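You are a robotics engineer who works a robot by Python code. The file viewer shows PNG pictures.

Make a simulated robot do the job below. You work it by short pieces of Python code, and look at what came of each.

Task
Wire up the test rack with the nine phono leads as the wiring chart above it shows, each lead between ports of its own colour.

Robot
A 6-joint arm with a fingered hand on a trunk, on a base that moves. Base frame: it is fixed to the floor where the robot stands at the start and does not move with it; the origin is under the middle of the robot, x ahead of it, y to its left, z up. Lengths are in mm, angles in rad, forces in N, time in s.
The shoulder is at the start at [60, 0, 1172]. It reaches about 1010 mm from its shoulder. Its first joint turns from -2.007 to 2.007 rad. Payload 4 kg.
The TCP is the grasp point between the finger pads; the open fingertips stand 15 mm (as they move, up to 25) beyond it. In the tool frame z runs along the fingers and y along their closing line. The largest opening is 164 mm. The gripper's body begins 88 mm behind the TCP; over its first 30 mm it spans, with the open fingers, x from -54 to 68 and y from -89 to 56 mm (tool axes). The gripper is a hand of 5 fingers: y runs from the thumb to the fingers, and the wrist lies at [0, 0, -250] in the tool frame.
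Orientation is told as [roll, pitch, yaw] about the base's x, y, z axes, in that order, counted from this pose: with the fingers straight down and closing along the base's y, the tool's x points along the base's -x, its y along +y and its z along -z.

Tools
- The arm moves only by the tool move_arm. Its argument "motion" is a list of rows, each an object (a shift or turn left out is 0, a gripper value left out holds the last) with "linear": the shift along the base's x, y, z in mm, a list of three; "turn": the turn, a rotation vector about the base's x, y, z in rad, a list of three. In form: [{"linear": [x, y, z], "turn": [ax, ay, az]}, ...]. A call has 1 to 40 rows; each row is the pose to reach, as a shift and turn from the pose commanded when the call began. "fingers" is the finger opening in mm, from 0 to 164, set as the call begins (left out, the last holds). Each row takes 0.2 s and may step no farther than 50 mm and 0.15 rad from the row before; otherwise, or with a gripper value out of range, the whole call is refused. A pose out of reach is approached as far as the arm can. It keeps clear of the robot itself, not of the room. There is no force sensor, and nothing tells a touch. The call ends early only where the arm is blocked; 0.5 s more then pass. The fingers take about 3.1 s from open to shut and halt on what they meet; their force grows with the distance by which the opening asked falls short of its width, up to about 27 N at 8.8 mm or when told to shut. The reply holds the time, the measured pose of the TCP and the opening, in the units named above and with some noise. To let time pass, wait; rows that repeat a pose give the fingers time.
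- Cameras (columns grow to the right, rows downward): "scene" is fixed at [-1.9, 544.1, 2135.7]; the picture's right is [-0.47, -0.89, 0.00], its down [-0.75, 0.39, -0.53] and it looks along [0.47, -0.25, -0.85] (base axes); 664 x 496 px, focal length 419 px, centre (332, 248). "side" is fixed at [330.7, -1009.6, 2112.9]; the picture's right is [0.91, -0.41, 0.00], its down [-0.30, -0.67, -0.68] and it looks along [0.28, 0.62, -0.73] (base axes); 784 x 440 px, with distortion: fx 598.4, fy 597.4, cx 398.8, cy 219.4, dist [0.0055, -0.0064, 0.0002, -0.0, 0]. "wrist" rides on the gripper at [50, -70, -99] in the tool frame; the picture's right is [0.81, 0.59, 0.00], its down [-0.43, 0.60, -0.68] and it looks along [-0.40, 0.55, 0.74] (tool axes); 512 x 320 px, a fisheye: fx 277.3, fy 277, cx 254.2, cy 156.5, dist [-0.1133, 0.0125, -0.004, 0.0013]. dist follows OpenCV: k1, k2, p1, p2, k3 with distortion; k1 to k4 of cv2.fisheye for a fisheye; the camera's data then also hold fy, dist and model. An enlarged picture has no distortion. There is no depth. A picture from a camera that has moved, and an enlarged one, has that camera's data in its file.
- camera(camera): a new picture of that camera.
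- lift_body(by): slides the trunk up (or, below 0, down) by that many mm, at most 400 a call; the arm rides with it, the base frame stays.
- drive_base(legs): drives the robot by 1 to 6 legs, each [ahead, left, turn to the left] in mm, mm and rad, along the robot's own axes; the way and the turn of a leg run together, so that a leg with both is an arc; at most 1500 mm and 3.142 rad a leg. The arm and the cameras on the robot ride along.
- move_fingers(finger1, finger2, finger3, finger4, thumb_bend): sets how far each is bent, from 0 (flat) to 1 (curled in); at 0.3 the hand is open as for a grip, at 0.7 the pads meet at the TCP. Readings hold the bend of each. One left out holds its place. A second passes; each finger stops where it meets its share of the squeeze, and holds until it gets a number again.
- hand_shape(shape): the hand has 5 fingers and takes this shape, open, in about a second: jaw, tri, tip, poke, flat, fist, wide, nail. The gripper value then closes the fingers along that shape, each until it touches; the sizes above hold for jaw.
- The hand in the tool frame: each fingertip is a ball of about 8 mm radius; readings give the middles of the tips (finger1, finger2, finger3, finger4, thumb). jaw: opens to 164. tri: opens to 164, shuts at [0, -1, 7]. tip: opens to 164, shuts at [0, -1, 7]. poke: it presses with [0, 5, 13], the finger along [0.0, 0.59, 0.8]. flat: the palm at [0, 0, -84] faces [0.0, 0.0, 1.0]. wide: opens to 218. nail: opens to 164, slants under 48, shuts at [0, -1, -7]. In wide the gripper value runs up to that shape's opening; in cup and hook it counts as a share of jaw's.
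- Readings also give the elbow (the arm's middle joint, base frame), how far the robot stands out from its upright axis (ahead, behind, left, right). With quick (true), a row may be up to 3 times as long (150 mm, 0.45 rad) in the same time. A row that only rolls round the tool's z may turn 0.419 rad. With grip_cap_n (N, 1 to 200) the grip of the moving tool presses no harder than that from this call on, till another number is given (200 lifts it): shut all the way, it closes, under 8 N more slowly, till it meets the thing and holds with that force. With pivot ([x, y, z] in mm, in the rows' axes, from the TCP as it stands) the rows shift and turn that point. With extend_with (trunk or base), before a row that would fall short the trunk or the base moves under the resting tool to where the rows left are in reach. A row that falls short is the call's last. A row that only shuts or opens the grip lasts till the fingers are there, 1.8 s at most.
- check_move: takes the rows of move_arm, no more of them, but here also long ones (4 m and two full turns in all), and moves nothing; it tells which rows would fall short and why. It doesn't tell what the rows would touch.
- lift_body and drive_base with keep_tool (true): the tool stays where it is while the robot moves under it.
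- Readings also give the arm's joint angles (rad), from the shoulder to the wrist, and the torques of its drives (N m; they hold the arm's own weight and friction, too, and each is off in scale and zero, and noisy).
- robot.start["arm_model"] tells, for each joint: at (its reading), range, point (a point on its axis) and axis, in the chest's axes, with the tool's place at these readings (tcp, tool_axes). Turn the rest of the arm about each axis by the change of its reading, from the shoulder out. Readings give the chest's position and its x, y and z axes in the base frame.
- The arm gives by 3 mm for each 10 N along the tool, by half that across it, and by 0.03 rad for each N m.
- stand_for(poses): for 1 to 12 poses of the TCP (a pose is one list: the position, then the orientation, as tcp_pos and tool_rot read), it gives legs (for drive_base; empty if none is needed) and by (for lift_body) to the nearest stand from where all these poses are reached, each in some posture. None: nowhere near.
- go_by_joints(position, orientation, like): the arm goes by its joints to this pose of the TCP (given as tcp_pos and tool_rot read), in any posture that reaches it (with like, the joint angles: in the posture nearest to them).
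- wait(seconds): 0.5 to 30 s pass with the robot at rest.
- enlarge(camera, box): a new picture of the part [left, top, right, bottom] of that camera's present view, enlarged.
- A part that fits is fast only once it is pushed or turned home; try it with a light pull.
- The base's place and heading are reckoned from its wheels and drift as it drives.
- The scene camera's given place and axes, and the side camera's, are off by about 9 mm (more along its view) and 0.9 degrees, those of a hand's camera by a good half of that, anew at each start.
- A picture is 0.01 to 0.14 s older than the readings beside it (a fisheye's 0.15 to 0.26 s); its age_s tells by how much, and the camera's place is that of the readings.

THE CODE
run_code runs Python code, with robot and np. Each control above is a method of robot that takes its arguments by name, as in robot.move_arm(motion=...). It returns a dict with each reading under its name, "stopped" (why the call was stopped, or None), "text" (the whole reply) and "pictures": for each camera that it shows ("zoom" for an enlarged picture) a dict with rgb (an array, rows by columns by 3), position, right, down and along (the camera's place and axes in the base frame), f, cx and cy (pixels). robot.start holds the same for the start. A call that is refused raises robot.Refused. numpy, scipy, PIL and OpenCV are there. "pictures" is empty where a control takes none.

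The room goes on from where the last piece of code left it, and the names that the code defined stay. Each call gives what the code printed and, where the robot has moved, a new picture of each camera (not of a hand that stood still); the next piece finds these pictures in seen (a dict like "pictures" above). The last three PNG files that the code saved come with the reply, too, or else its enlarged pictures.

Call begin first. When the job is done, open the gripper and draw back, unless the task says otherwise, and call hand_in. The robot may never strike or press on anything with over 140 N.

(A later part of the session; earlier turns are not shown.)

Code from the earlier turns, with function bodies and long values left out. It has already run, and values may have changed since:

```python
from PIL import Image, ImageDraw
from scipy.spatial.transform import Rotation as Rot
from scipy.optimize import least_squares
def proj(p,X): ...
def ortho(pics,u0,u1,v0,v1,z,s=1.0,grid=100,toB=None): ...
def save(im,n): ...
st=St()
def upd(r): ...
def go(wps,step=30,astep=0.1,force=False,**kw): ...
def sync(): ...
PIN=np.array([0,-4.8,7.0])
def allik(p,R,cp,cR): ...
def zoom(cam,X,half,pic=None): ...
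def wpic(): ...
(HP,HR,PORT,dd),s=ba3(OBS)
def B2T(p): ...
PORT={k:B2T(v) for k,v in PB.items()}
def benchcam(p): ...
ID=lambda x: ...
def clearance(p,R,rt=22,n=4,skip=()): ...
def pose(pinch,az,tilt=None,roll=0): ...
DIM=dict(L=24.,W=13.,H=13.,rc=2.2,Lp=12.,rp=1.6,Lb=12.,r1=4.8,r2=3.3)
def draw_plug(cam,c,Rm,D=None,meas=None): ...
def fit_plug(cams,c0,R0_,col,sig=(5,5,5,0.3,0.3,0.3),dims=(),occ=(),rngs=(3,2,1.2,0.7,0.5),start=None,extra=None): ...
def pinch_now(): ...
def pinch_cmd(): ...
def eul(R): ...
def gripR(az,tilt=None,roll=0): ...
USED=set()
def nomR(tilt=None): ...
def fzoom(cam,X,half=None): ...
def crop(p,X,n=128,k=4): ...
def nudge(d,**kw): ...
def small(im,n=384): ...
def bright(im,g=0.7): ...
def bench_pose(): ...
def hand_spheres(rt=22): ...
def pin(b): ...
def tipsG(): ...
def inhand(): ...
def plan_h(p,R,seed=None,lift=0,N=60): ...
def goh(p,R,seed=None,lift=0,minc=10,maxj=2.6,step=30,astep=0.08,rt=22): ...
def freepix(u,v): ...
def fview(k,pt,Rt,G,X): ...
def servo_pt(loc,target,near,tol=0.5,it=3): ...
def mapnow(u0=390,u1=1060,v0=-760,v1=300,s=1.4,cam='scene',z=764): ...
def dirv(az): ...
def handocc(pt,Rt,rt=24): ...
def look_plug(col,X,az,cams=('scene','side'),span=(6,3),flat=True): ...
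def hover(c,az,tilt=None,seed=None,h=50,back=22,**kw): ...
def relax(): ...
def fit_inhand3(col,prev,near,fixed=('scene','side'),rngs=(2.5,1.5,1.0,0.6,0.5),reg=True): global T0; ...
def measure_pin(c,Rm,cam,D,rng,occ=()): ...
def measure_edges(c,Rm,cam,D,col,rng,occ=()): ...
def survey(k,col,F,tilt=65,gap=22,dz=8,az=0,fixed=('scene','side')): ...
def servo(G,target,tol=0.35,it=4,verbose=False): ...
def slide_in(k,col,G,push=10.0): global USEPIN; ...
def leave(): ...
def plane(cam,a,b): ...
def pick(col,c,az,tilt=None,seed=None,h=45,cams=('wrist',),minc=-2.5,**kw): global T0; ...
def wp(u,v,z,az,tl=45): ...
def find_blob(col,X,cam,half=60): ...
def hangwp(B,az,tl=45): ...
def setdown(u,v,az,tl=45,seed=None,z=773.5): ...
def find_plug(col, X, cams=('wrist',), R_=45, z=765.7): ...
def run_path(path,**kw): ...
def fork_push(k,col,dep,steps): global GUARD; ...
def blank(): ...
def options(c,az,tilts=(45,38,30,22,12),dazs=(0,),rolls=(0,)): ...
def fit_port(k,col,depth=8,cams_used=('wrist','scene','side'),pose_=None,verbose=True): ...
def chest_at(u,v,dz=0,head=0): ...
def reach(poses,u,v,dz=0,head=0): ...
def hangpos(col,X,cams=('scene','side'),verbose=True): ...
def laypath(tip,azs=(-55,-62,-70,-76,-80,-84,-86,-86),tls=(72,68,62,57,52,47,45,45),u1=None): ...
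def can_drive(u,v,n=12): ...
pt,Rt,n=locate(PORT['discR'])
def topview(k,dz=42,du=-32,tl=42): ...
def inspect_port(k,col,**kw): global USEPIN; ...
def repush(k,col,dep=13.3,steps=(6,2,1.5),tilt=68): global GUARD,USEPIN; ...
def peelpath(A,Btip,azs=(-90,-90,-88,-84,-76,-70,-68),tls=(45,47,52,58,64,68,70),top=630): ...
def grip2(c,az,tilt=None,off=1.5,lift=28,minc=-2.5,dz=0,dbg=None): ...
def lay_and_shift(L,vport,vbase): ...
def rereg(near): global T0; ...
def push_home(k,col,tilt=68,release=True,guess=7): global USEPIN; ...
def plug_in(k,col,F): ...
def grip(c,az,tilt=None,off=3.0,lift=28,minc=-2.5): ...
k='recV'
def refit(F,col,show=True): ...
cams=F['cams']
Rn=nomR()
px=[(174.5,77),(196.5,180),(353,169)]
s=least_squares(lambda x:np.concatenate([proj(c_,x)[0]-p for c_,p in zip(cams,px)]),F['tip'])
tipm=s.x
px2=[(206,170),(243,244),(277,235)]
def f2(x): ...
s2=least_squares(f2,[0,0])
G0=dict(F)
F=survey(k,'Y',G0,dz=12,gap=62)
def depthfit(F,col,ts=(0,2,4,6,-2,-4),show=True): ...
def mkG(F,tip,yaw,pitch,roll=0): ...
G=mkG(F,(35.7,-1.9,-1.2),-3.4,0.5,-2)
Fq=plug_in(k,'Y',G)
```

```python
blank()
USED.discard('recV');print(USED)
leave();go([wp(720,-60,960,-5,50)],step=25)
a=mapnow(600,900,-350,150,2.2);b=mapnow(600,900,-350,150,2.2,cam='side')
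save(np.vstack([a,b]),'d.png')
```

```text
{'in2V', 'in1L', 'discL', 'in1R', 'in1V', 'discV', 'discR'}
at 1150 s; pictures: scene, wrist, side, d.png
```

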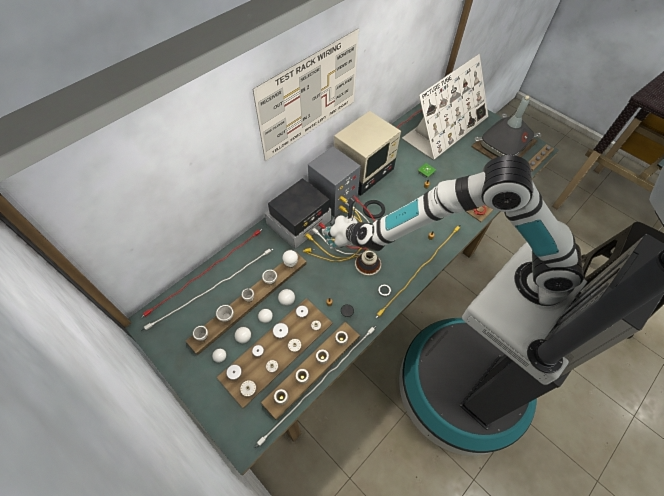

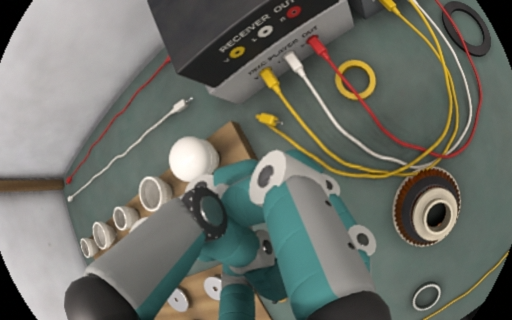

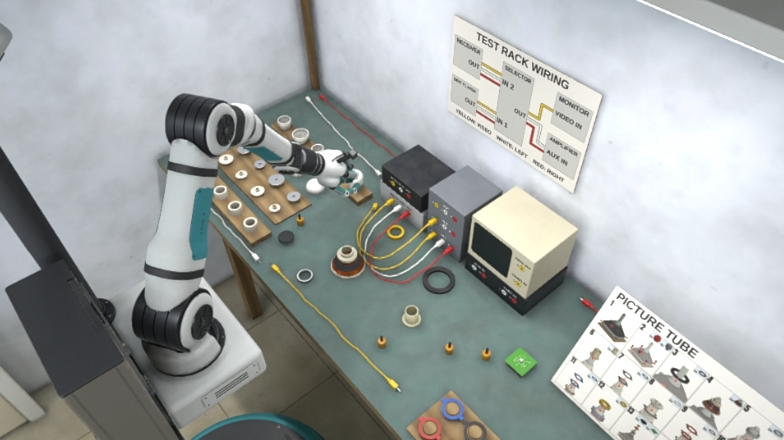

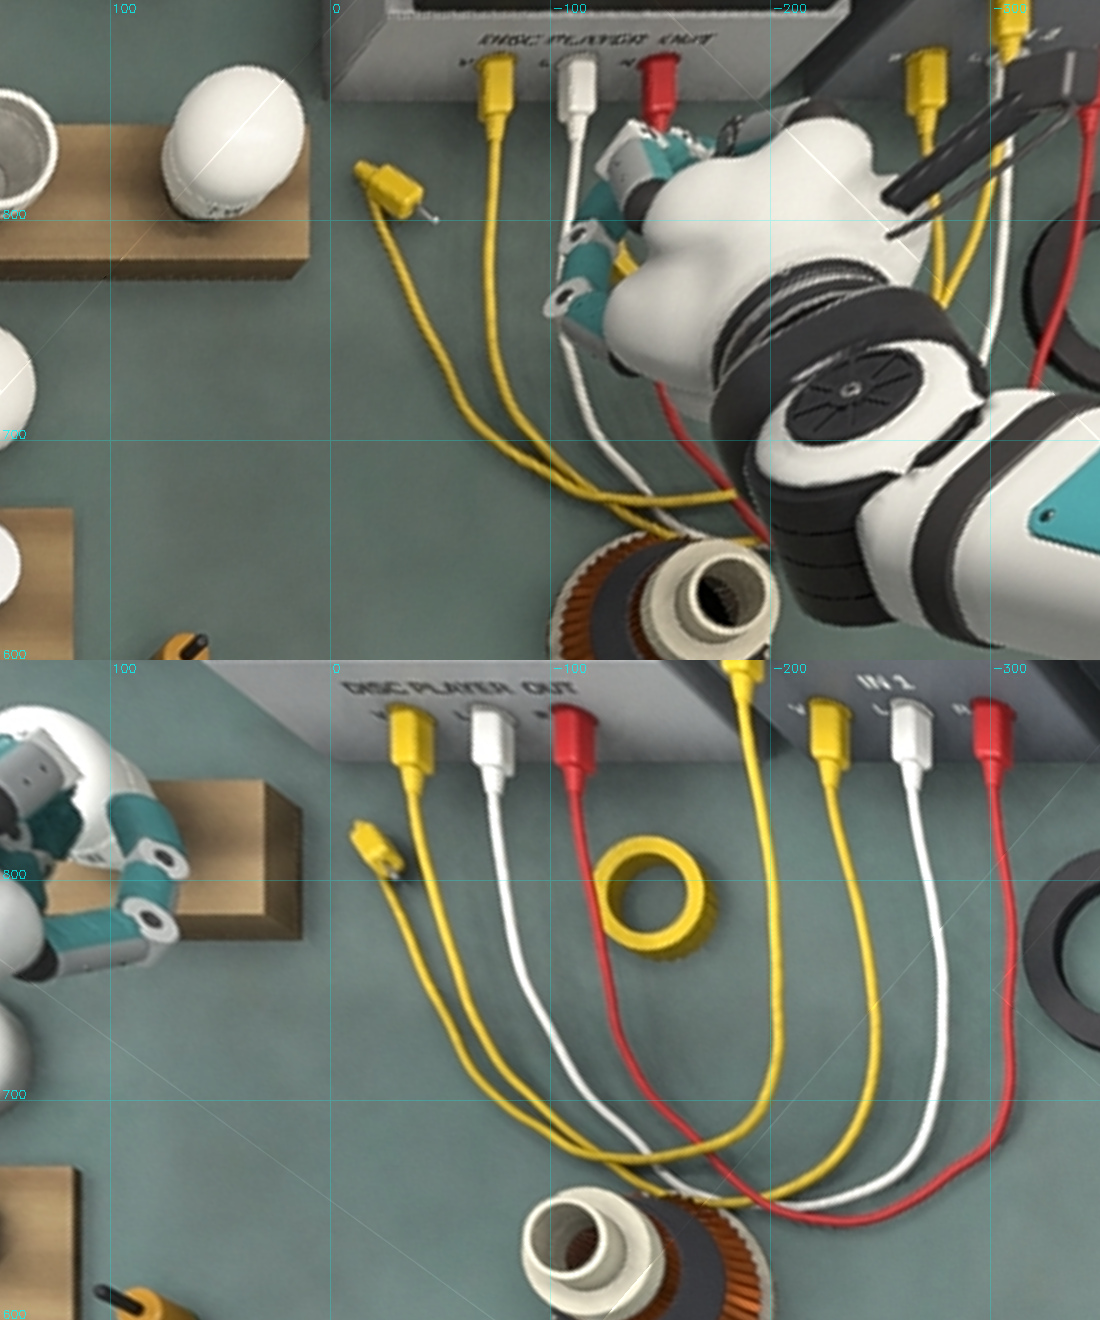

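```python
blank()
go([wp(745,-40,850,15,45)],step=25);upd(robot.wait(seconds=0.5))
X=np.array([812,-27,768.]);wb=benchcam(wpic());cw=benchcam(zoom('wrist',X,60,wb))
cs=[cw,crop(fzoom('scene',X),X),crop(fzoom('side',X),X)]
save(np.hstack([small(bright(c_['rgb']),512) for c_ in cs]),'d.png')
```

```text
at 1152 s; pictures: scene, wrist, side, d.png
```

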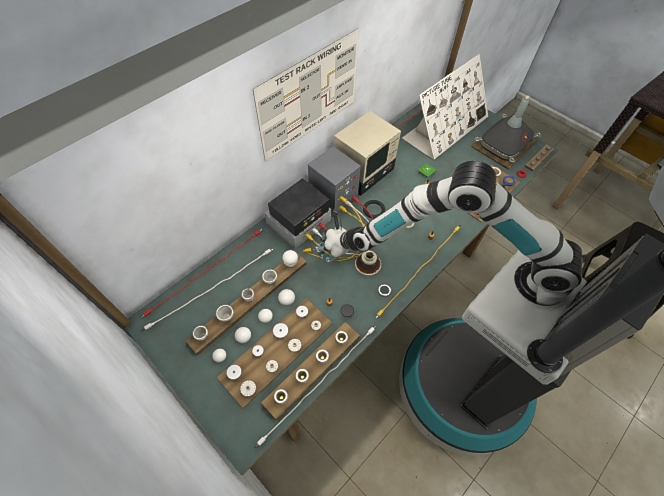

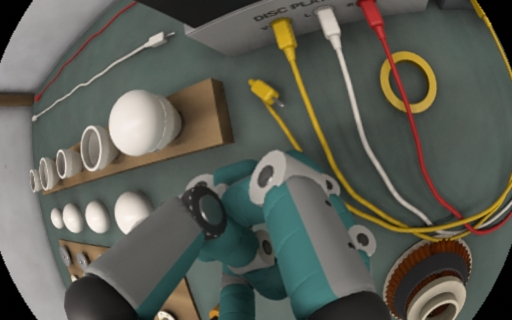

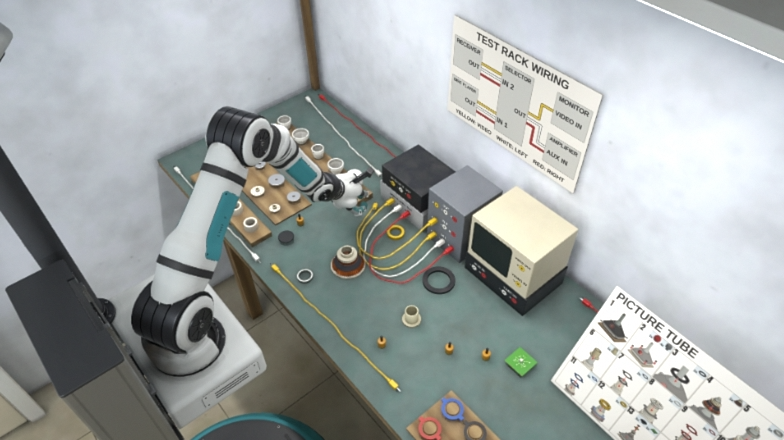

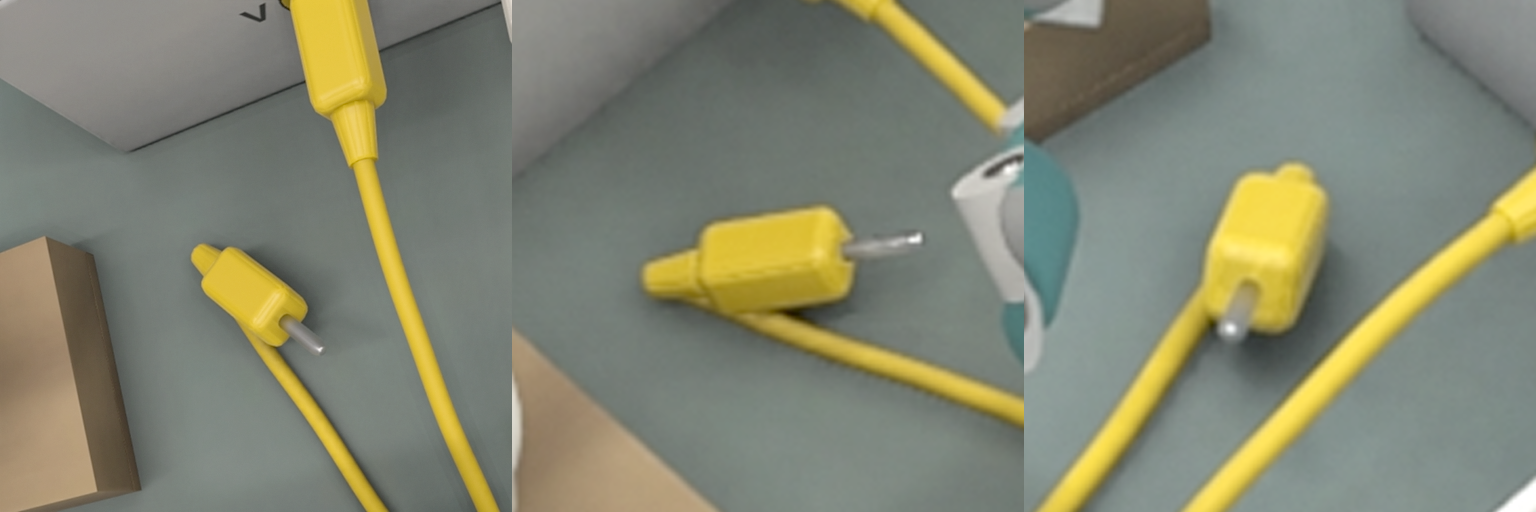

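```python
blank()
def trip(cs,px,X0):
    s=least_squares(lambda x:np.concatenate([proj(c_,x)[0]-p for c_,p in zip(cs,px) if p is not None]),np.array(X0,float));return s.x,np.abs(s.fun).max().round(1)
tp=trip(cs,[(322,350),(409,238),(209,331)],X);bt=trip(cs,[(200,253),(136,278),(273,170)],X);print(tp,bt)
d=tp[0]-bt[0];print(np.linalg.norm(d),np.degrees(np.arctan2(d[1],d[0])),np.degrees(np.arcsin(d[2]/np.linalg.norm(d))))
d/=np.linalg.norm(d);R0=Rot.from_euler('ZY',[np.arctan2(d[1],d[0]),-np.arcsin(d[2])]).as_matrix()
Fp=fit_plug(cs,tp[0]-25.4*d,R0,'Y',sig=(3,3,3,0.5,0.1,0.1),rngs=(1.5,1,0.6,0.5));print(Fp['c'],eul(Fp['R']),Fp['good'],Fp['n'],DIM)
save(np.hstack([small(bright(draw_plug(c_,Fp['c'],Fp['R'])),512) for c_ in cs]),'d.png')
```

```text
(array([792.1 , -42.27, 779.38]), np.float64(3.9)) (array([825.48, -13.  , 762.89]), np.float64(5.6))
47.35641704099876 -138.75001478129704 20.371150277048244
[809.53 -26.97 770.38] [-139.43  -21.33    2.66] 123 172 {'L': 24, 'W': 12.2, 'H': 12.2, 'rc': 2.6, 'Lp': 13.4, 'rp': 1.55, 'Lb': 10, 'r1': 4.3, 'r2': 2.9}
at 1152 s; pictures: d.png
```

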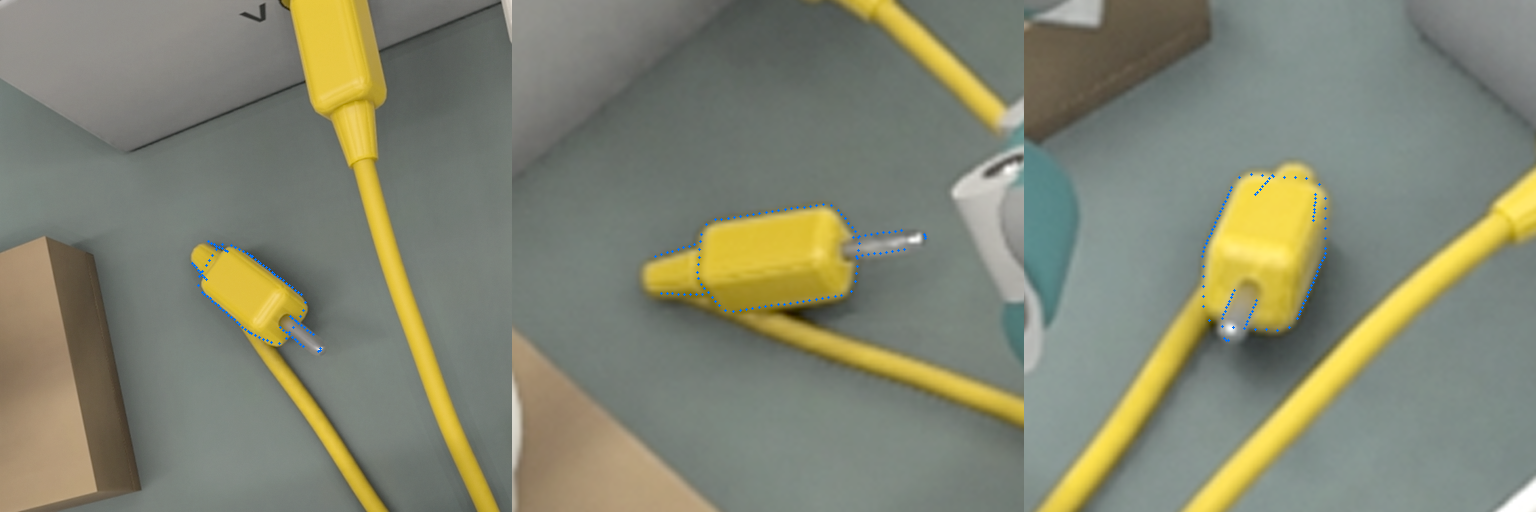

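```python
blank()
def segd(C,a,b):
    a=np.array(a,float);b=np.array(b,float);t=np.clip((C-a)@(b-a)/((b-a)@(b-a)),0,1);return np.linalg.norm(C-a-t[:,None]*(b-a),axis=1)
def plugclear(p,R,rt=22,skip=(),n=3):
    S=hand_spheres(rt);C=B2T(p+S[:,:3]@R.T);out={}
    for k in USED:
        if k in skip: continue
        P=PORT[k];out[k]=min((segd(C,P-[6,0,0],P-[20,0,0])-7.5-S[:,3]).min(),(segd(C,P-[20,0,0],P-[35,0,0])-4-S[:,3]).min())
    return [(k,round(float(v),1)) for k,v in sorted(out.items(),key=lambda a:a[1])][:n]
cab=[(821,-62,795),(788,-62,790),(750,-66,780),(720,-74,773),(695,-92,765)]
cp_=Fp['c'];dp=Fp['R'][:,0]
for tl in (45,35,25):
    for a in (41,30,20):
        p,R=pose(cp_+[0,0,2.5]-3*dirv(np.radians(a)),np.radians(a),np.radians(tl));S=hand_spheres(26);C=B2T(p+S[:,:3]@R.T)
        dc=min((segd(C,x,y)-2-S[:,3]).min() for x,y in zip(cab[:-1],cab[1:]));dpin=(segd(C,cp_+12*dp,cp_+25*dp)-1.6-S[:,3]).min()
        print(tl,a,clearance(p,R,26,3),plugclear(p,R,26,n=1),'cable',dc.round(1),'own pin',dpin.round(1))
```

```text
45 41 [('table', 1.9), ('disc', 9.6), ('cupboard', 20.5)] [('discV', 12.5)] cable 2.9 own pin 6.7
45 30 [('table', 1.9), ('disc', 17.5), ('cupboard', 18.0)] [('discV', 15.1)] cable 0.2 own pin 4.9
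45 20 [('table', 1.9), ('cupboard', 14.4), ('bulb', 18.3)] [('discV', 17.5)] cable -6.0 own pin 3.0
35 41 [('table', 2.3), ('disc', 3.4), ('cupboard', 20.8)] [('discV', 8.9)] cable -1.9 own pin 6.5
35 30 [('table', 2.3), ('disc', 4.5), ('bulb', 17.3)] [('discV', 13.6)] cable -4.3 own pin 4.6
35 20 [('table', 2.3), ('disc', 8.3), ('bulb', 11.6)] [('discV', 16.4)] cable -6.9 own pin 2.7
25 41 [('disc', -1.0), ('table', 2.9), ('bulb', 15.4)] [('discV', 4.7)] cable -6.2 own pin 6.2
25 30 [('disc', -1.0), ('table', 2.9), ('bulb', 9.6)] [('discV', 10.6)] cable -8.4 own pin 4.4
25 20 [('disc', -1.0), ('table', 2.9), ('bulb', 5.8)] [('discV', 15.0)] cable -11.4 own pin 2.5
at 1152 s; pictures: d.png
```

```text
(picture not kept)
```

```python
blank()
import time;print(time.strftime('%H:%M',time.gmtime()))
a=np.radians(41)
goh(*pose(cp_-30*dirv(a)+[0,0,55],a),seed=[-0.25,1,0,1.6,-1.2,-0.4,-2.4],step=15);upd(robot.wait(seconds=0.5));print(st.q)
wb=benchcam(wpic());cw=benchcam(zoom('wrist',cp_,48,wb));pt,Rt=bench_pose()
Fq=fit_plug([cw],cp_,Fp['R'],'Y',sig=(4,4,0.4,0.1,0.02,0.1),occ=handocc(pt,Rt),rngs=(2.5,1.5,1,0.6,0.5));print(Fq['c'],eul(Fq['R']),Fq['good'],Fq['n'])
cq=Fq['c'];assert np.linalg.norm(cq-cp_)<4
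grip(cq+[0,0,-3.0],a,off=1.5,lift=45)
save(np.hstack([small(bright(draw_plug(cw,Fq['c'],Fq['R'])),512),bright(inhand()['rgb'])]),'d.png')
```

```text
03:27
off by 1.629917448928783 3.0203110765147714 None
Traceback (most recent call last):
  File "code153", line 5, in <module>
    goh(*pose(cp_-30*dirv(a)+[0,0,55],a),seed=[-0.25,1,0,1.6,-1.2,-0.4,-2.4],step=15);upd(robot.wait(seconds=0.5));print(st.q)
    ~~~^^^^^^^^^^^^^^^^^^^^^^^^^^^^^^^^^^^^^^^^^^^^^^^^^^^^^^^^^^^^^^^^^^^^^^^^^^^^^^
  File "code64", line 26, in goh
    r=run_path(keep)
  File "code89", line 11, in run_path
    print('off by',e,ea,r['stopped']); st.cmdp,st.cmdR=st.p.copy(),st.R.copy(); raise RuntimeError('move fell short')
                                                                                ^^^^^^^^^^^^^^^^^^^^^^^^^^^^^^^^^^^^^
RuntimeError: move fell short
at 1155 s; pictures: scene, wrist, side, d.png
```

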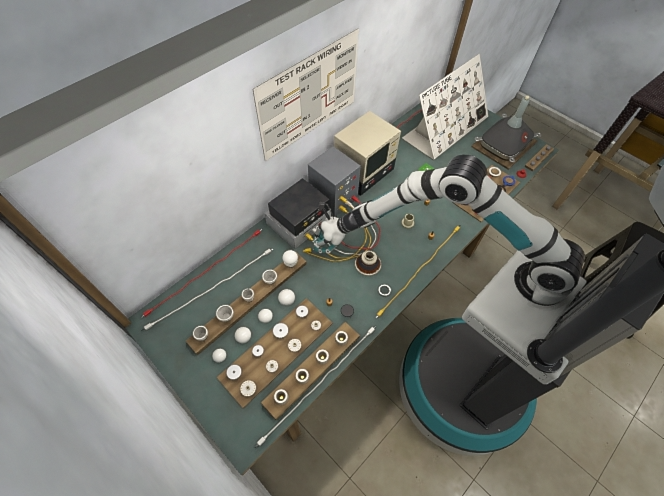

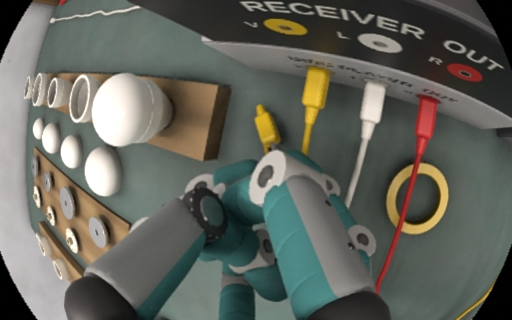

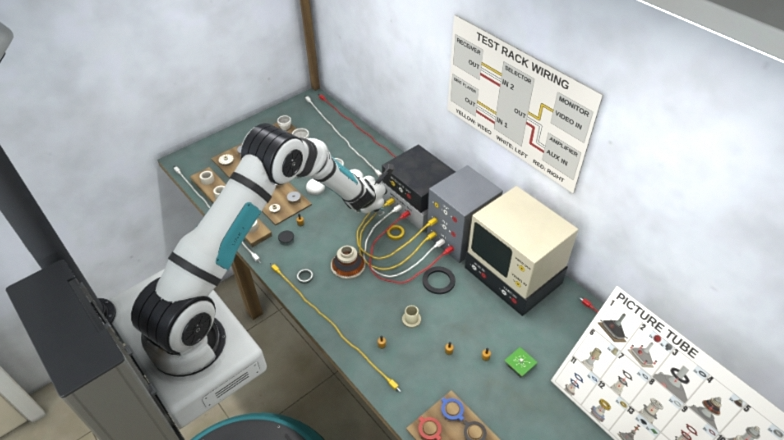

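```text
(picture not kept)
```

```python
blank()
print(st.q,pinch_now());print(allik(*pose(cp_-30*dirv(a)+[0,0,55],a),st.cp,st.cR));print(allik(*pose(cp_,a),st.cp,st.cR))
print(st.r['text'][:400])
```

```text
[-0.27  0.97  0.    1.59 -1.09 -0.34 -2.39] [786.08 -27.78 855.65]
[(array([-0.27,  0.98,  0.  ,  1.59,  2.05,  0.34,  0.75]), np.float64(0.8136969745216862)), (array([-0.27,  0.98,  0.  ,  1.59, -1.09, -0.34, -2.39]), np.float64(0.6117499514235663))]
[(array([-0.29,  1.15,  0.  ,  1.4 ,  2.06,  0.33,  0.76]), np.float64(0.8067815056417138)), (array([-0.29,  1.15,  0.  ,  1.4 , -1.09, -0.33, -2.38]), np.float64(0.6234308891492457))]
clock: 1155.5
tcp_pos: [771.0, 193.2, 842.0]
tool_rot: [-0.782, -0.002, 2.578]
gripper_width: 21.9
shape: fingers
bend: [0.95, 0.6, 0.6, 0.82, 1.0]
fingertips: [[-18.3, 3.6, -37.3], [15.8, 23.8, 5.8], [-16.2, 23.2, 6.6], [8.0, 4.4, -14.6], [-0.1, 31.3, -52.1]]
joint angles: [-0.274, 0.97, 0.0, 1.595, -1.094, -0.339, -2.386]
joint torques: [0.56, -26.03, 0.4, -7.9, 0.08, -0.77, 0.09]
elbow: [464.9,
at 1155 s; pictures: d.png
```

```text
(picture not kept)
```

```python
blank()
R0=np.diag([-1.,1,-1])
import dis,types
def gl(code):
    s={i.argval for i in dis.get_instructions(code) if i.opname=='LOAD_GLOBAL'}
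    for c_ in code.co_consts:
        if isinstance(c_,types.CodeType): s|=gl(c_)
    return s
use={}
for n_,v_ in list(globals().items()):
    if isinstance(v_,types.FunctionType) and v_.__code__.co_filename.startswith('code'):
        for g in gl(v_.__code__):
            if g in globals() and not callable(globals()[g]) and not isinstance(globals()[g],types.ModuleType): use.setdefault(g,[]).append(n_)
print({k_:v_[:4] for k_,v_ in use.items()})
upd(robot.wait(seconds=0.5));sync();print(pinch_now(),cp_-30*dirv(np.radians(41))+[0,0,55])
print(np.linalg.norm(Rot.from_matrix(st.R@gripR(np.radians(41)).T).as_rotvec()))
```

```text
{'T0': ['T2B', 'B2T', 'fit_inhand3', 'rereg'], 'RT': ['T2B', 'B2T', 'TV', 'fit_fixed'], 'S0': ['handpic', 'profile', 'zoom', 'fzoom'], 'robot': ['handpic', 'run_path', 'mf', 'settle'], 'R0': ['rpy2R', 'R2rpy'], 'AX': ['fk'], 'TA': ['fk'], 'Q0': ['fk'], 'AM': ['fk'], 'PT': ['fk'], 'st': ['upd', 'ik', 'run_path', 'mkpath'], 'IDX': ['ik', 'allik', 'plan_h', 'options'], 'RG': ['ik', 'allik', 'plan_h'], 'GUARD': ['run_path'], 'TILT': ['gripR', 'grip', 'grip2'], 'PHI': ['gripR'], 'YAW': ['gripR', 'drive_to', 'register', 'nomR'], 'PIN': ['tcp_for', 'pinch_now', 'pinch_cmd', 'fit_inhand'], 'OBS': ['collect'], 'w': ['f'], 'man': ['f'], 'PORT0': ['f', 'fit_fixed'], 'PORT1': ['ba', 'ba2'], 'HP0': ['ba', 'ba2', 'avgpose', 'ba3'], 'HR0': ['ba', 'ba2', 'avgpose', 'ba3'], 'PP': ['ba3'], 'HR': ['toolcam', 'worldcam', 'locate', 'benchcam2'], 'HP': ['toolcam', 'worldcam', 'locate', 'benchcam2'], 'pairs': ['fit_fixed'], 'zs': ['fit_fixed'], 'U0': ['fit_fixed'], 'zc': ['fit_fixed'], 'PORT': ['fit_fixed', 'sight', 'register', 'locate'], 'FIX': ['fixcam'], 'BOX': ['clearance'], 'CYL': ['clearance'], 'W0': ['view_pose'], 'USEPIN': ['measure_edges'], 'DIM': ['draw_plug',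 'fit_plug', '_fit_plug0'], 'EF': ['setgrasp'], 'USED': ['sight', 'locate', 'push_home', 'plugclear'], 'FORK': ['push_home', 'fork_push', 'repush'], 'HANG': ['hangwp'], 'px2': ['f2'], 'cams': ['f2'], 'Rn': ['f2'], 'tipm': ['f2']}
[786.73 -45.16 825.93] [786.89 -46.65 825.38]
0.004179247812915788
at 1156 s; pictures: scene, wrist, side, d.png
```

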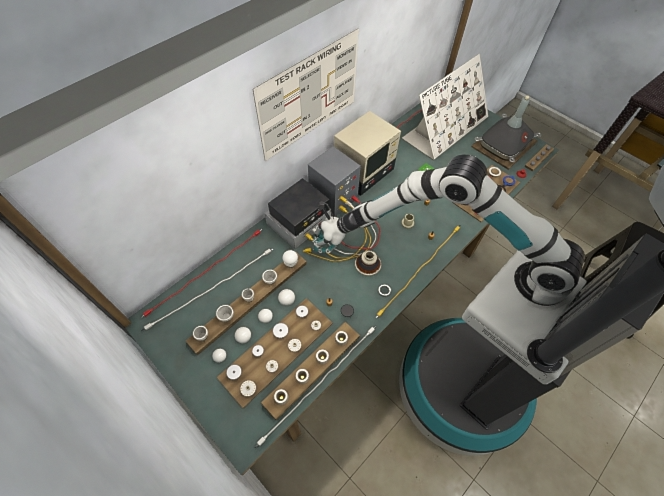

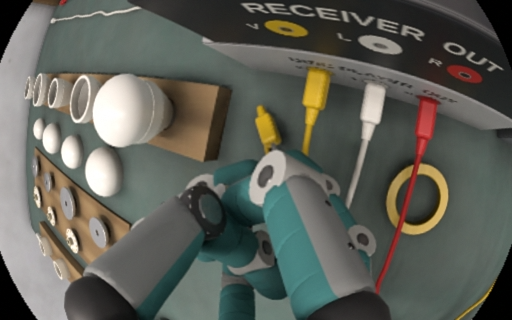

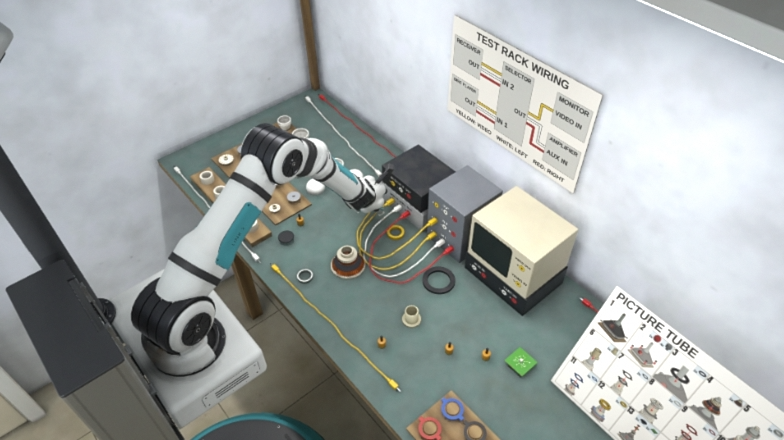

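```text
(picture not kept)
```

```python
blank()
def rpy2R(a,_R=np.diag([-1.,1,-1])): return Rot.from_euler('xyz',a).as_matrix()@_R
a=np.radians(41)
wb=benchcam(wpic());cw=benchcam(zoom('wrist',cp_,48,wb));pt,Rt=bench_pose()
Fq=fit_plug([cw],cp_,Fp['R'],'Y',sig=(4,4,0.4,0.1,0.02,0.1),occ=handocc(pt,Rt),rngs=(2.5,1.5,1,0.6,0.5));print(Fq['c'],eul(Fq['R']),Fq['good'],Fq['n'])
cq=Fq['c'];assert np.linalg.norm(cq-cp_)<4
grip(cq+[0,0,-3.0],a,off=1.5,lift=45)
save(np.hstack([small(bright(draw_plug(cw,Fq['c'],Fq['R'])),512),bright(inhand()['rgb'])]),'d.png')
```

```text
[809.14 -27.02 770.59] [-138.52  -21.74   -2.5 ] 58 59
tips [ -6.5  -9.9   4.8   7.7 -12.6   6.5] -> [ -9.4 -12.    7.4   9.4 -11.7   6.9] gap 18.8
at 1167 s; pictures: scene, wrist, side, d.png
```

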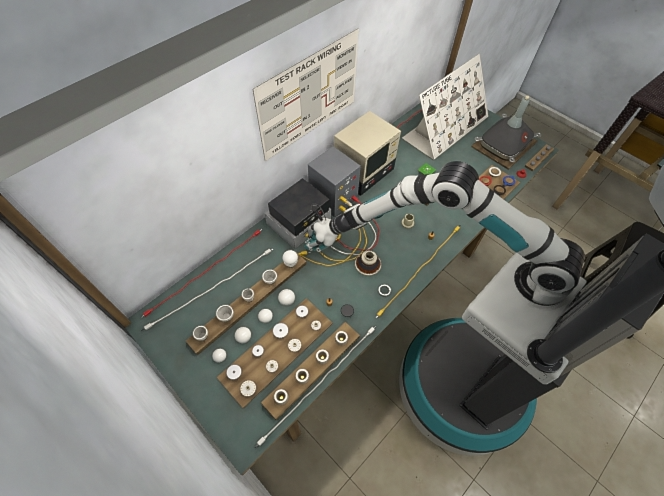

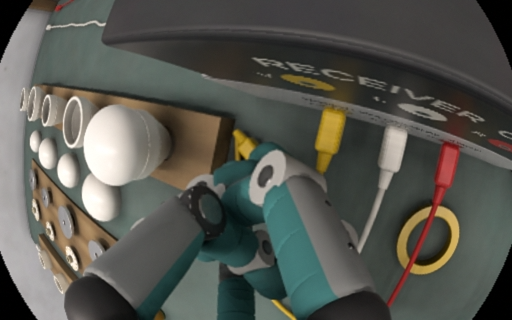

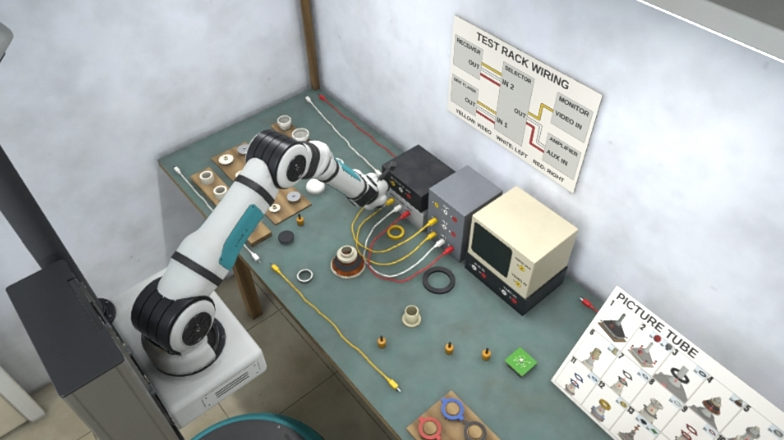

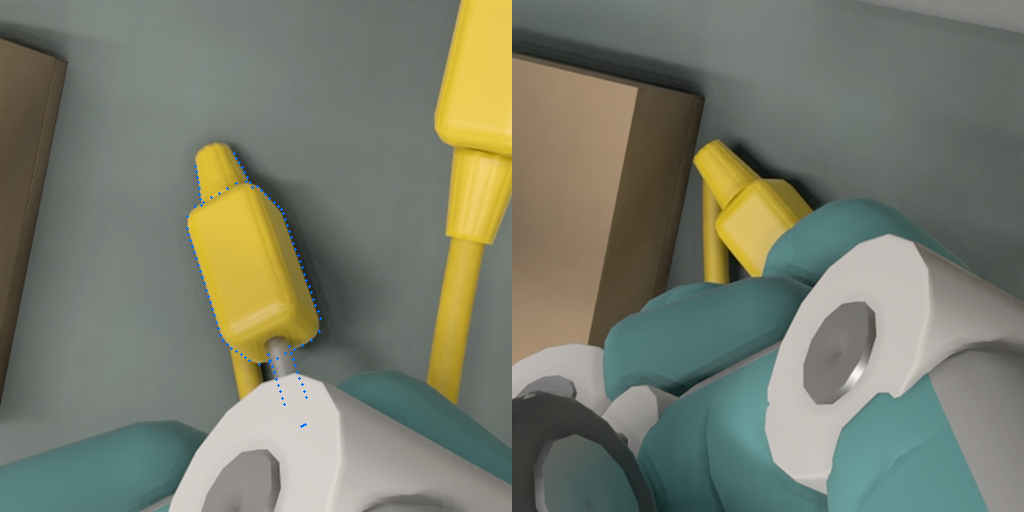

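```python
blank()
pin(0.605);go([wp(760,-50,845,30,45)],step=15);upd(robot.wait(seconds=0.5))
X=np.array([820,-14,768.]);wb=benchcam(wpic());cw=benchcam(zoom('wrist',X,60,wb))
cs=[cw,crop(fzoom('scene',X),X),crop(fzoom('side',X),X)]
top=ortho([wb],740,870,-90,60,765,3.94,grid=1,toB=ID) if False else ortho([wb],740,870,-90,60,765,3.94,toB=ID)
save(np.hstack([small(bright(c_['rgb']),512) for c_ in cs]),'d.png');Image.fromarray(top.astype(np.uint8)).save('g.png')
```

```text
at 1170 s; pictures: scene, wrist, side, d.png, g.png
```

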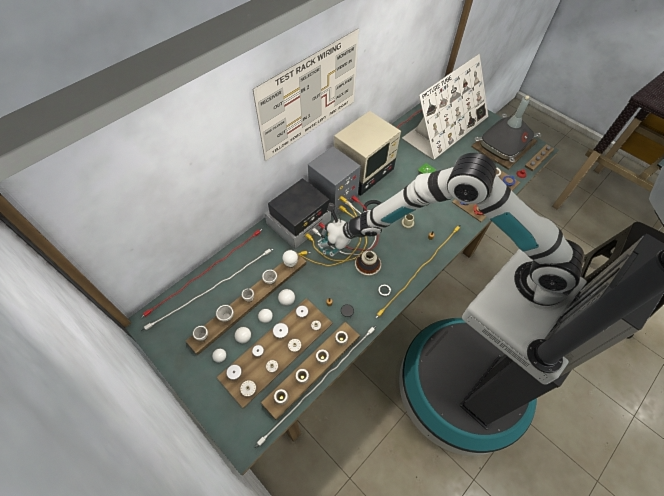

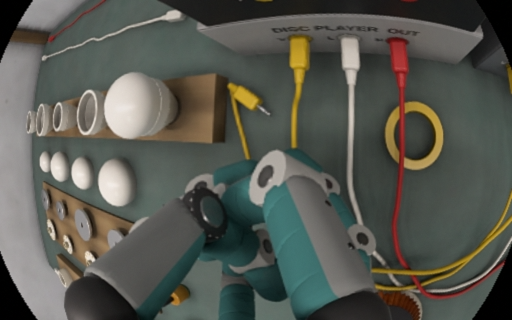

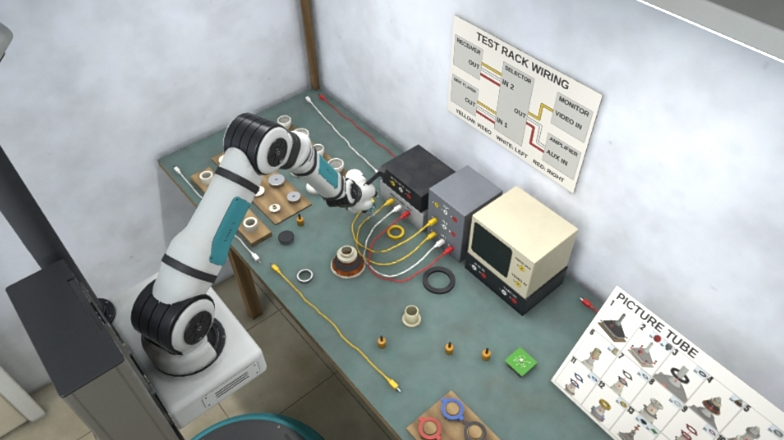

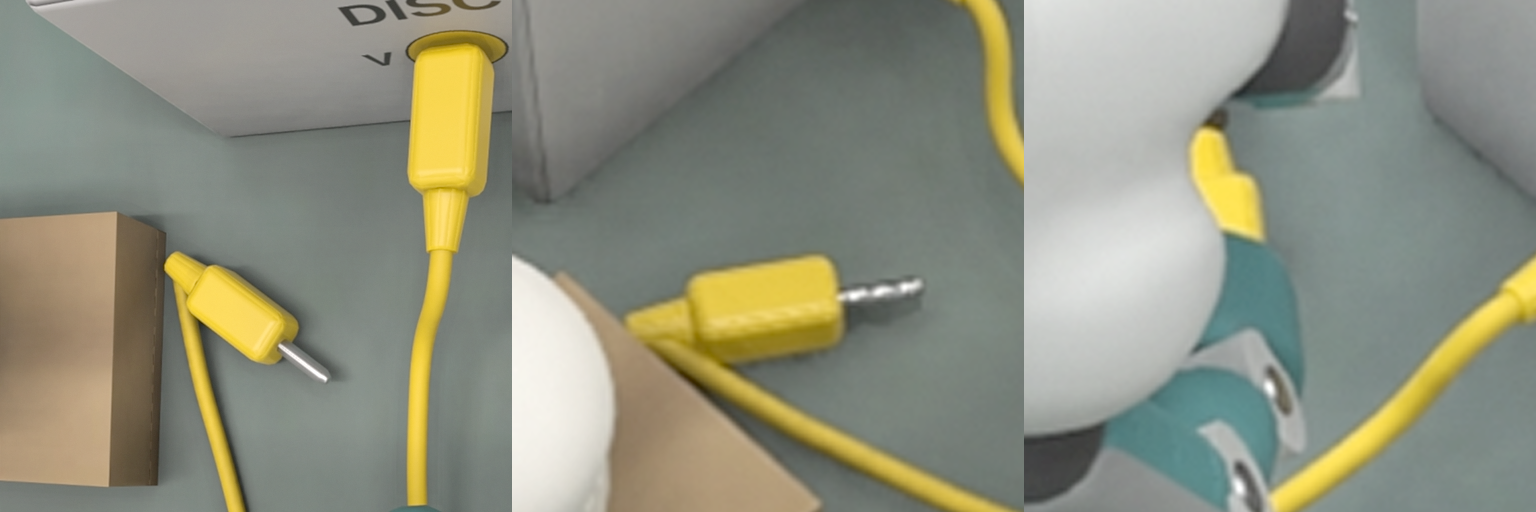

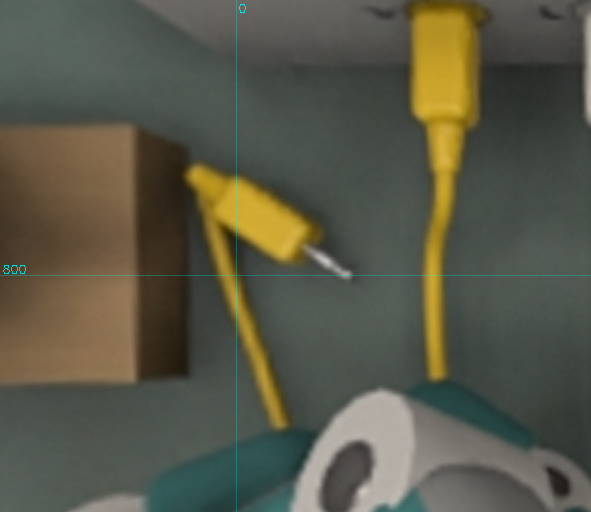

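```python
blank()
goh(*wp(680,-10,850,8,45),seed=[-0.45,1,0,1.6,-2.3,0.6,-0.5],step=15);upd(robot.wait(seconds=0.5));print(st.q)
wb=benchcam(wpic());cw=benchcam(zoom('wrist',[760,-25,762],130,wb))
top=ortho([cw],660,860,-130,70,762,4,grid=20,toB=ID);save(bright(top),'d.png')
```

```text
[-0.6   0.79  0.    1.91 -2.27  0.43 -0.47]
at 1174 s; pictures: scene, wrist, side, d.png
```

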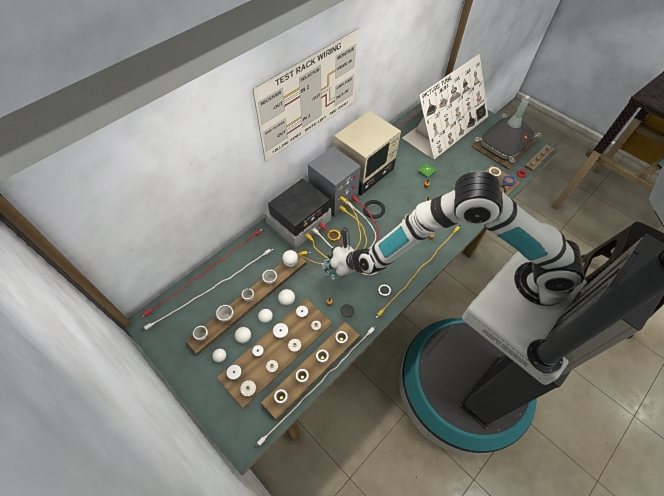

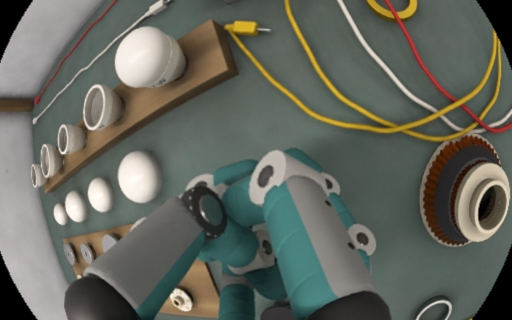

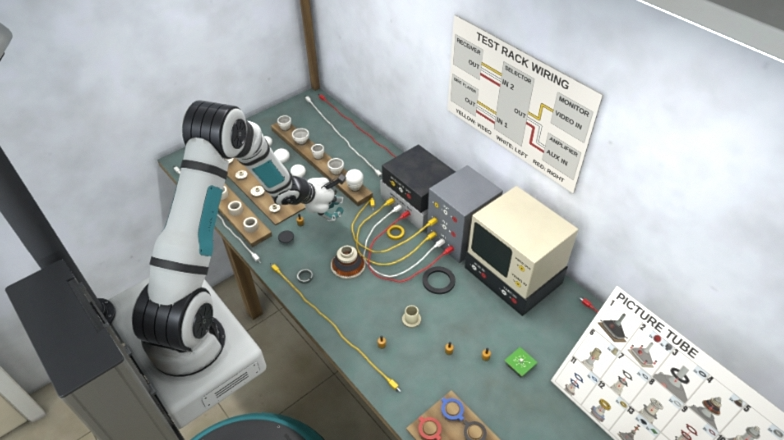

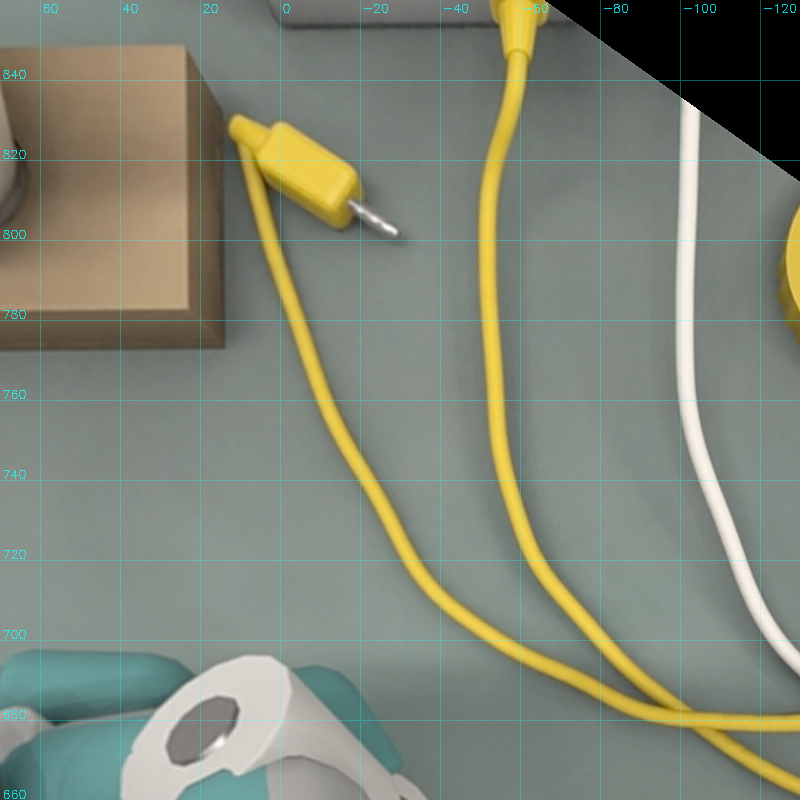

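```python
blank()
def tipsB(): 
    pt,Rt=bench_pose();return np.array([pt+Rt@st.tips[1],pt+Rt@st.tips[2]])
print(PIN)
for t_ in ((762,-10),(700,-12),(670,-8)): print(clearance(*wp(*t_,768,14,30),16,4))
go([wp(762,-10.3,800,14,30)],step=15);pin(0.64);upd(robot.wait(seconds=0.5));tb=tipsB();print(tb,pinch_now())
dz=tb[:,2].mean()-pinch_now()[2];print(dz)
go([wp(762,-10.3,780,14,30)],step=8);go([wp(762,-10.3,768.2-dz,14,30)],step=3);upd(robot.wait(seconds=0.5));print(tipsB(),pinch_now())
save(bright(inhand()['rgb']),'d.png')
```

```text
[-0.  17.5  7. ]
[('table', 1.8), ('cupboard', 4.5), ('bulb', 19.0), ('disc', 37.1)]
[('table', 1.8), ('yokeB', 58.9), ('yokeM', 60.2), ('pot4', 60.2)]
[('table', 1.8), ('pot4', 43.0), ('yokeB', 52.1), ('yokeM', 54.9)]
[[766.77 -23.08 799.42]
 [760.02   0.89 798.8 ]] [763.18 -10.68 799.28]
-0.17008689567535384
[[765.03 -21.71 769.28]
 [759.64   1.06 769.28]] [760.7  -10.16 769.2 ]
at 1180 s; pictures: scene, wrist, side, d.png
```

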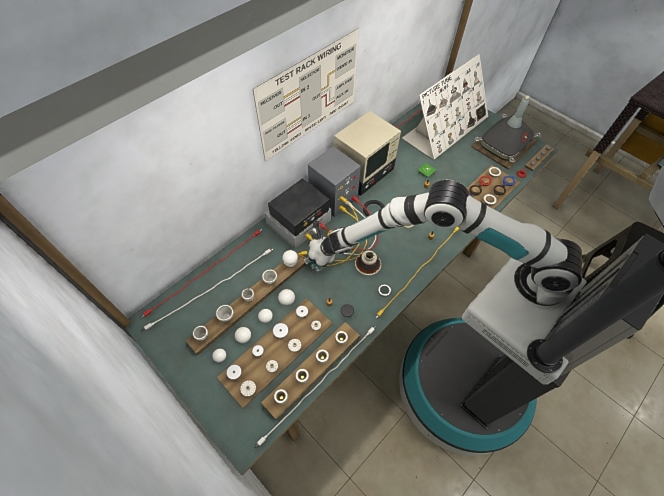

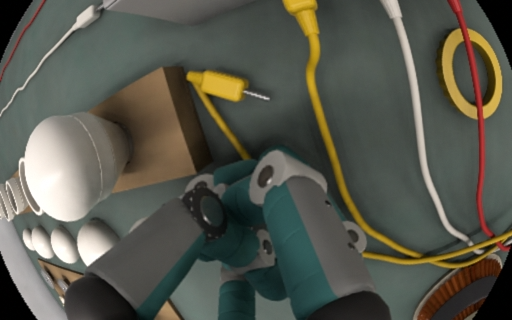

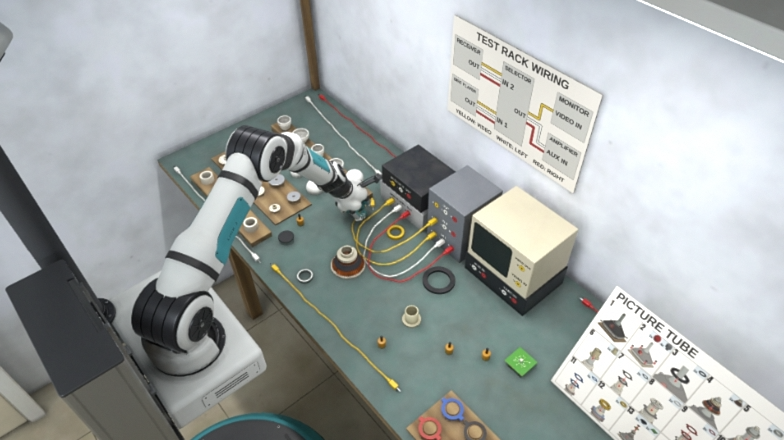

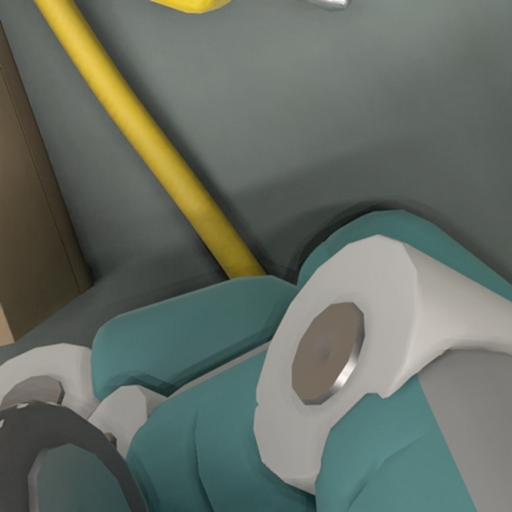

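```python
blank()
for b_,dz_ in ((0.652,-2.0),(0.664,-1.8),(0.676,-1.5),(0.69,-1.0)):
    nudge([0,0,dz_],step=2);pin(b_);print(b_,tipsB().round(1).tolist(),pinch_now()[2].round(1),pinch_cmd()[2].round(1),st.r['joint torques'][5])
nudge([-15,-3,0],step=3);upd(robot.wait(seconds=0.5));print(tipsB(),pinch_now(),pinch_cmd())
wb=benchcam(wpic());cw=benchcam(zoom('wrist',[790,-10,762],100,wb))
save(bright(ortho([cw],720,860,-90,50,762,4,grid=20,toB=ID)),'d.png')
```

```text
0.652 [[766.0, -25.0, 769.3], [758.3, -0.1, 768.8]] 767.2 766.4 -0.14
0.664 [[767.8, -20.2, 768.8], [762.6, -0.8, 768.7]] 764.1 764.6 -0.24
0.676 [[769.1, -17.6, 770.8], [764.5, -2.0, 770.1]] 766.7 763.1 0.28
0.69 [[773.3, -14.4, 769.6], [771.0, -2.7, 769.1]] 764.2 762.1 -0.01
[[757.1  -16.39 770.37]
 [753.65  -4.99 769.57]] [747.33 -12.66 764.67] [747.   -13.3  762.07]
at 1190 s; pictures: scene, wrist, side, d.png
```

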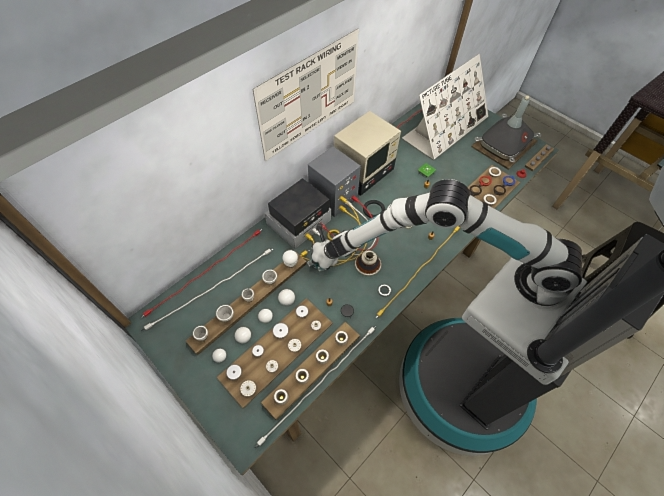

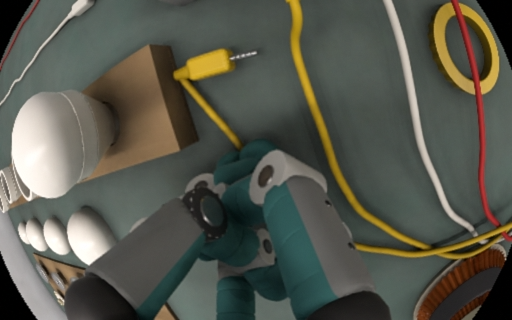

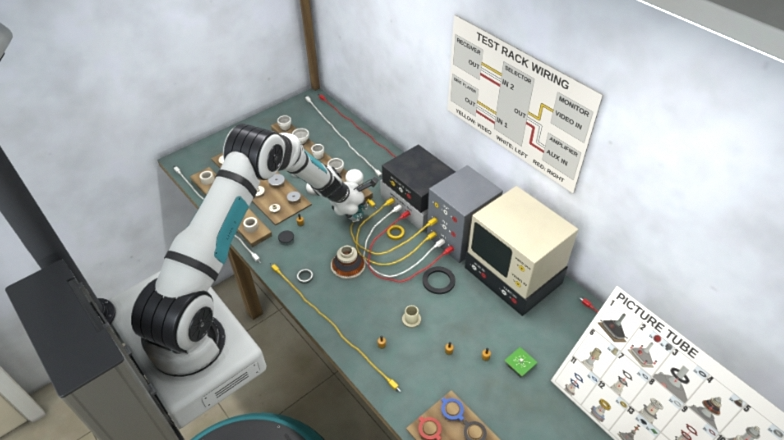

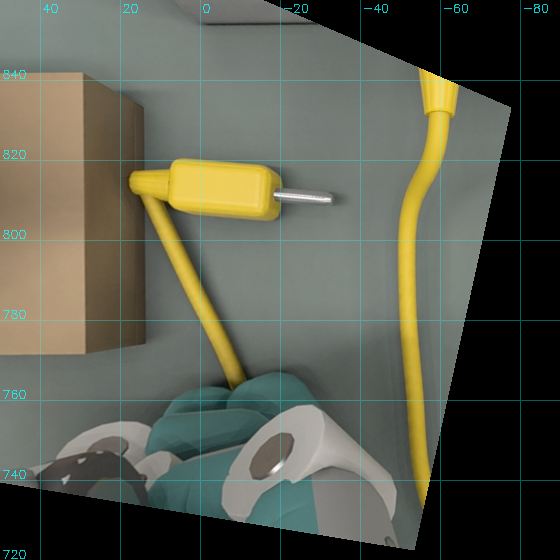

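```python
blank()
print(clearance(*wp(655,-22,764,14,30),14,4))
nudge([-25,-10,0],step=5);nudge([-67,0,0],step=6);upd(robot.wait(seconds=0.5));print(tipsB(),pinch_now(),pinch_cmd())
wb=benchcam(wpic());cw=benchcam(zoom('wrist',[725,-10,762],120,wb))
save(bright(ortho([cw],640,800,-100,60,762,4,grid=20,toB=ID)),'d.png')
```

```text
[('table', -1.4), ('yokeB', 36.6), ('yokeM', 39.6), ('yokeT', 51.0)]
[[667.35 -28.86 769.01]
 [664.03 -15.98 768.91]] [657.61 -22.48 763.85] [655.   -23.3  762.07]
at 1195 s; pictures: scene, wrist, side, d.png
```

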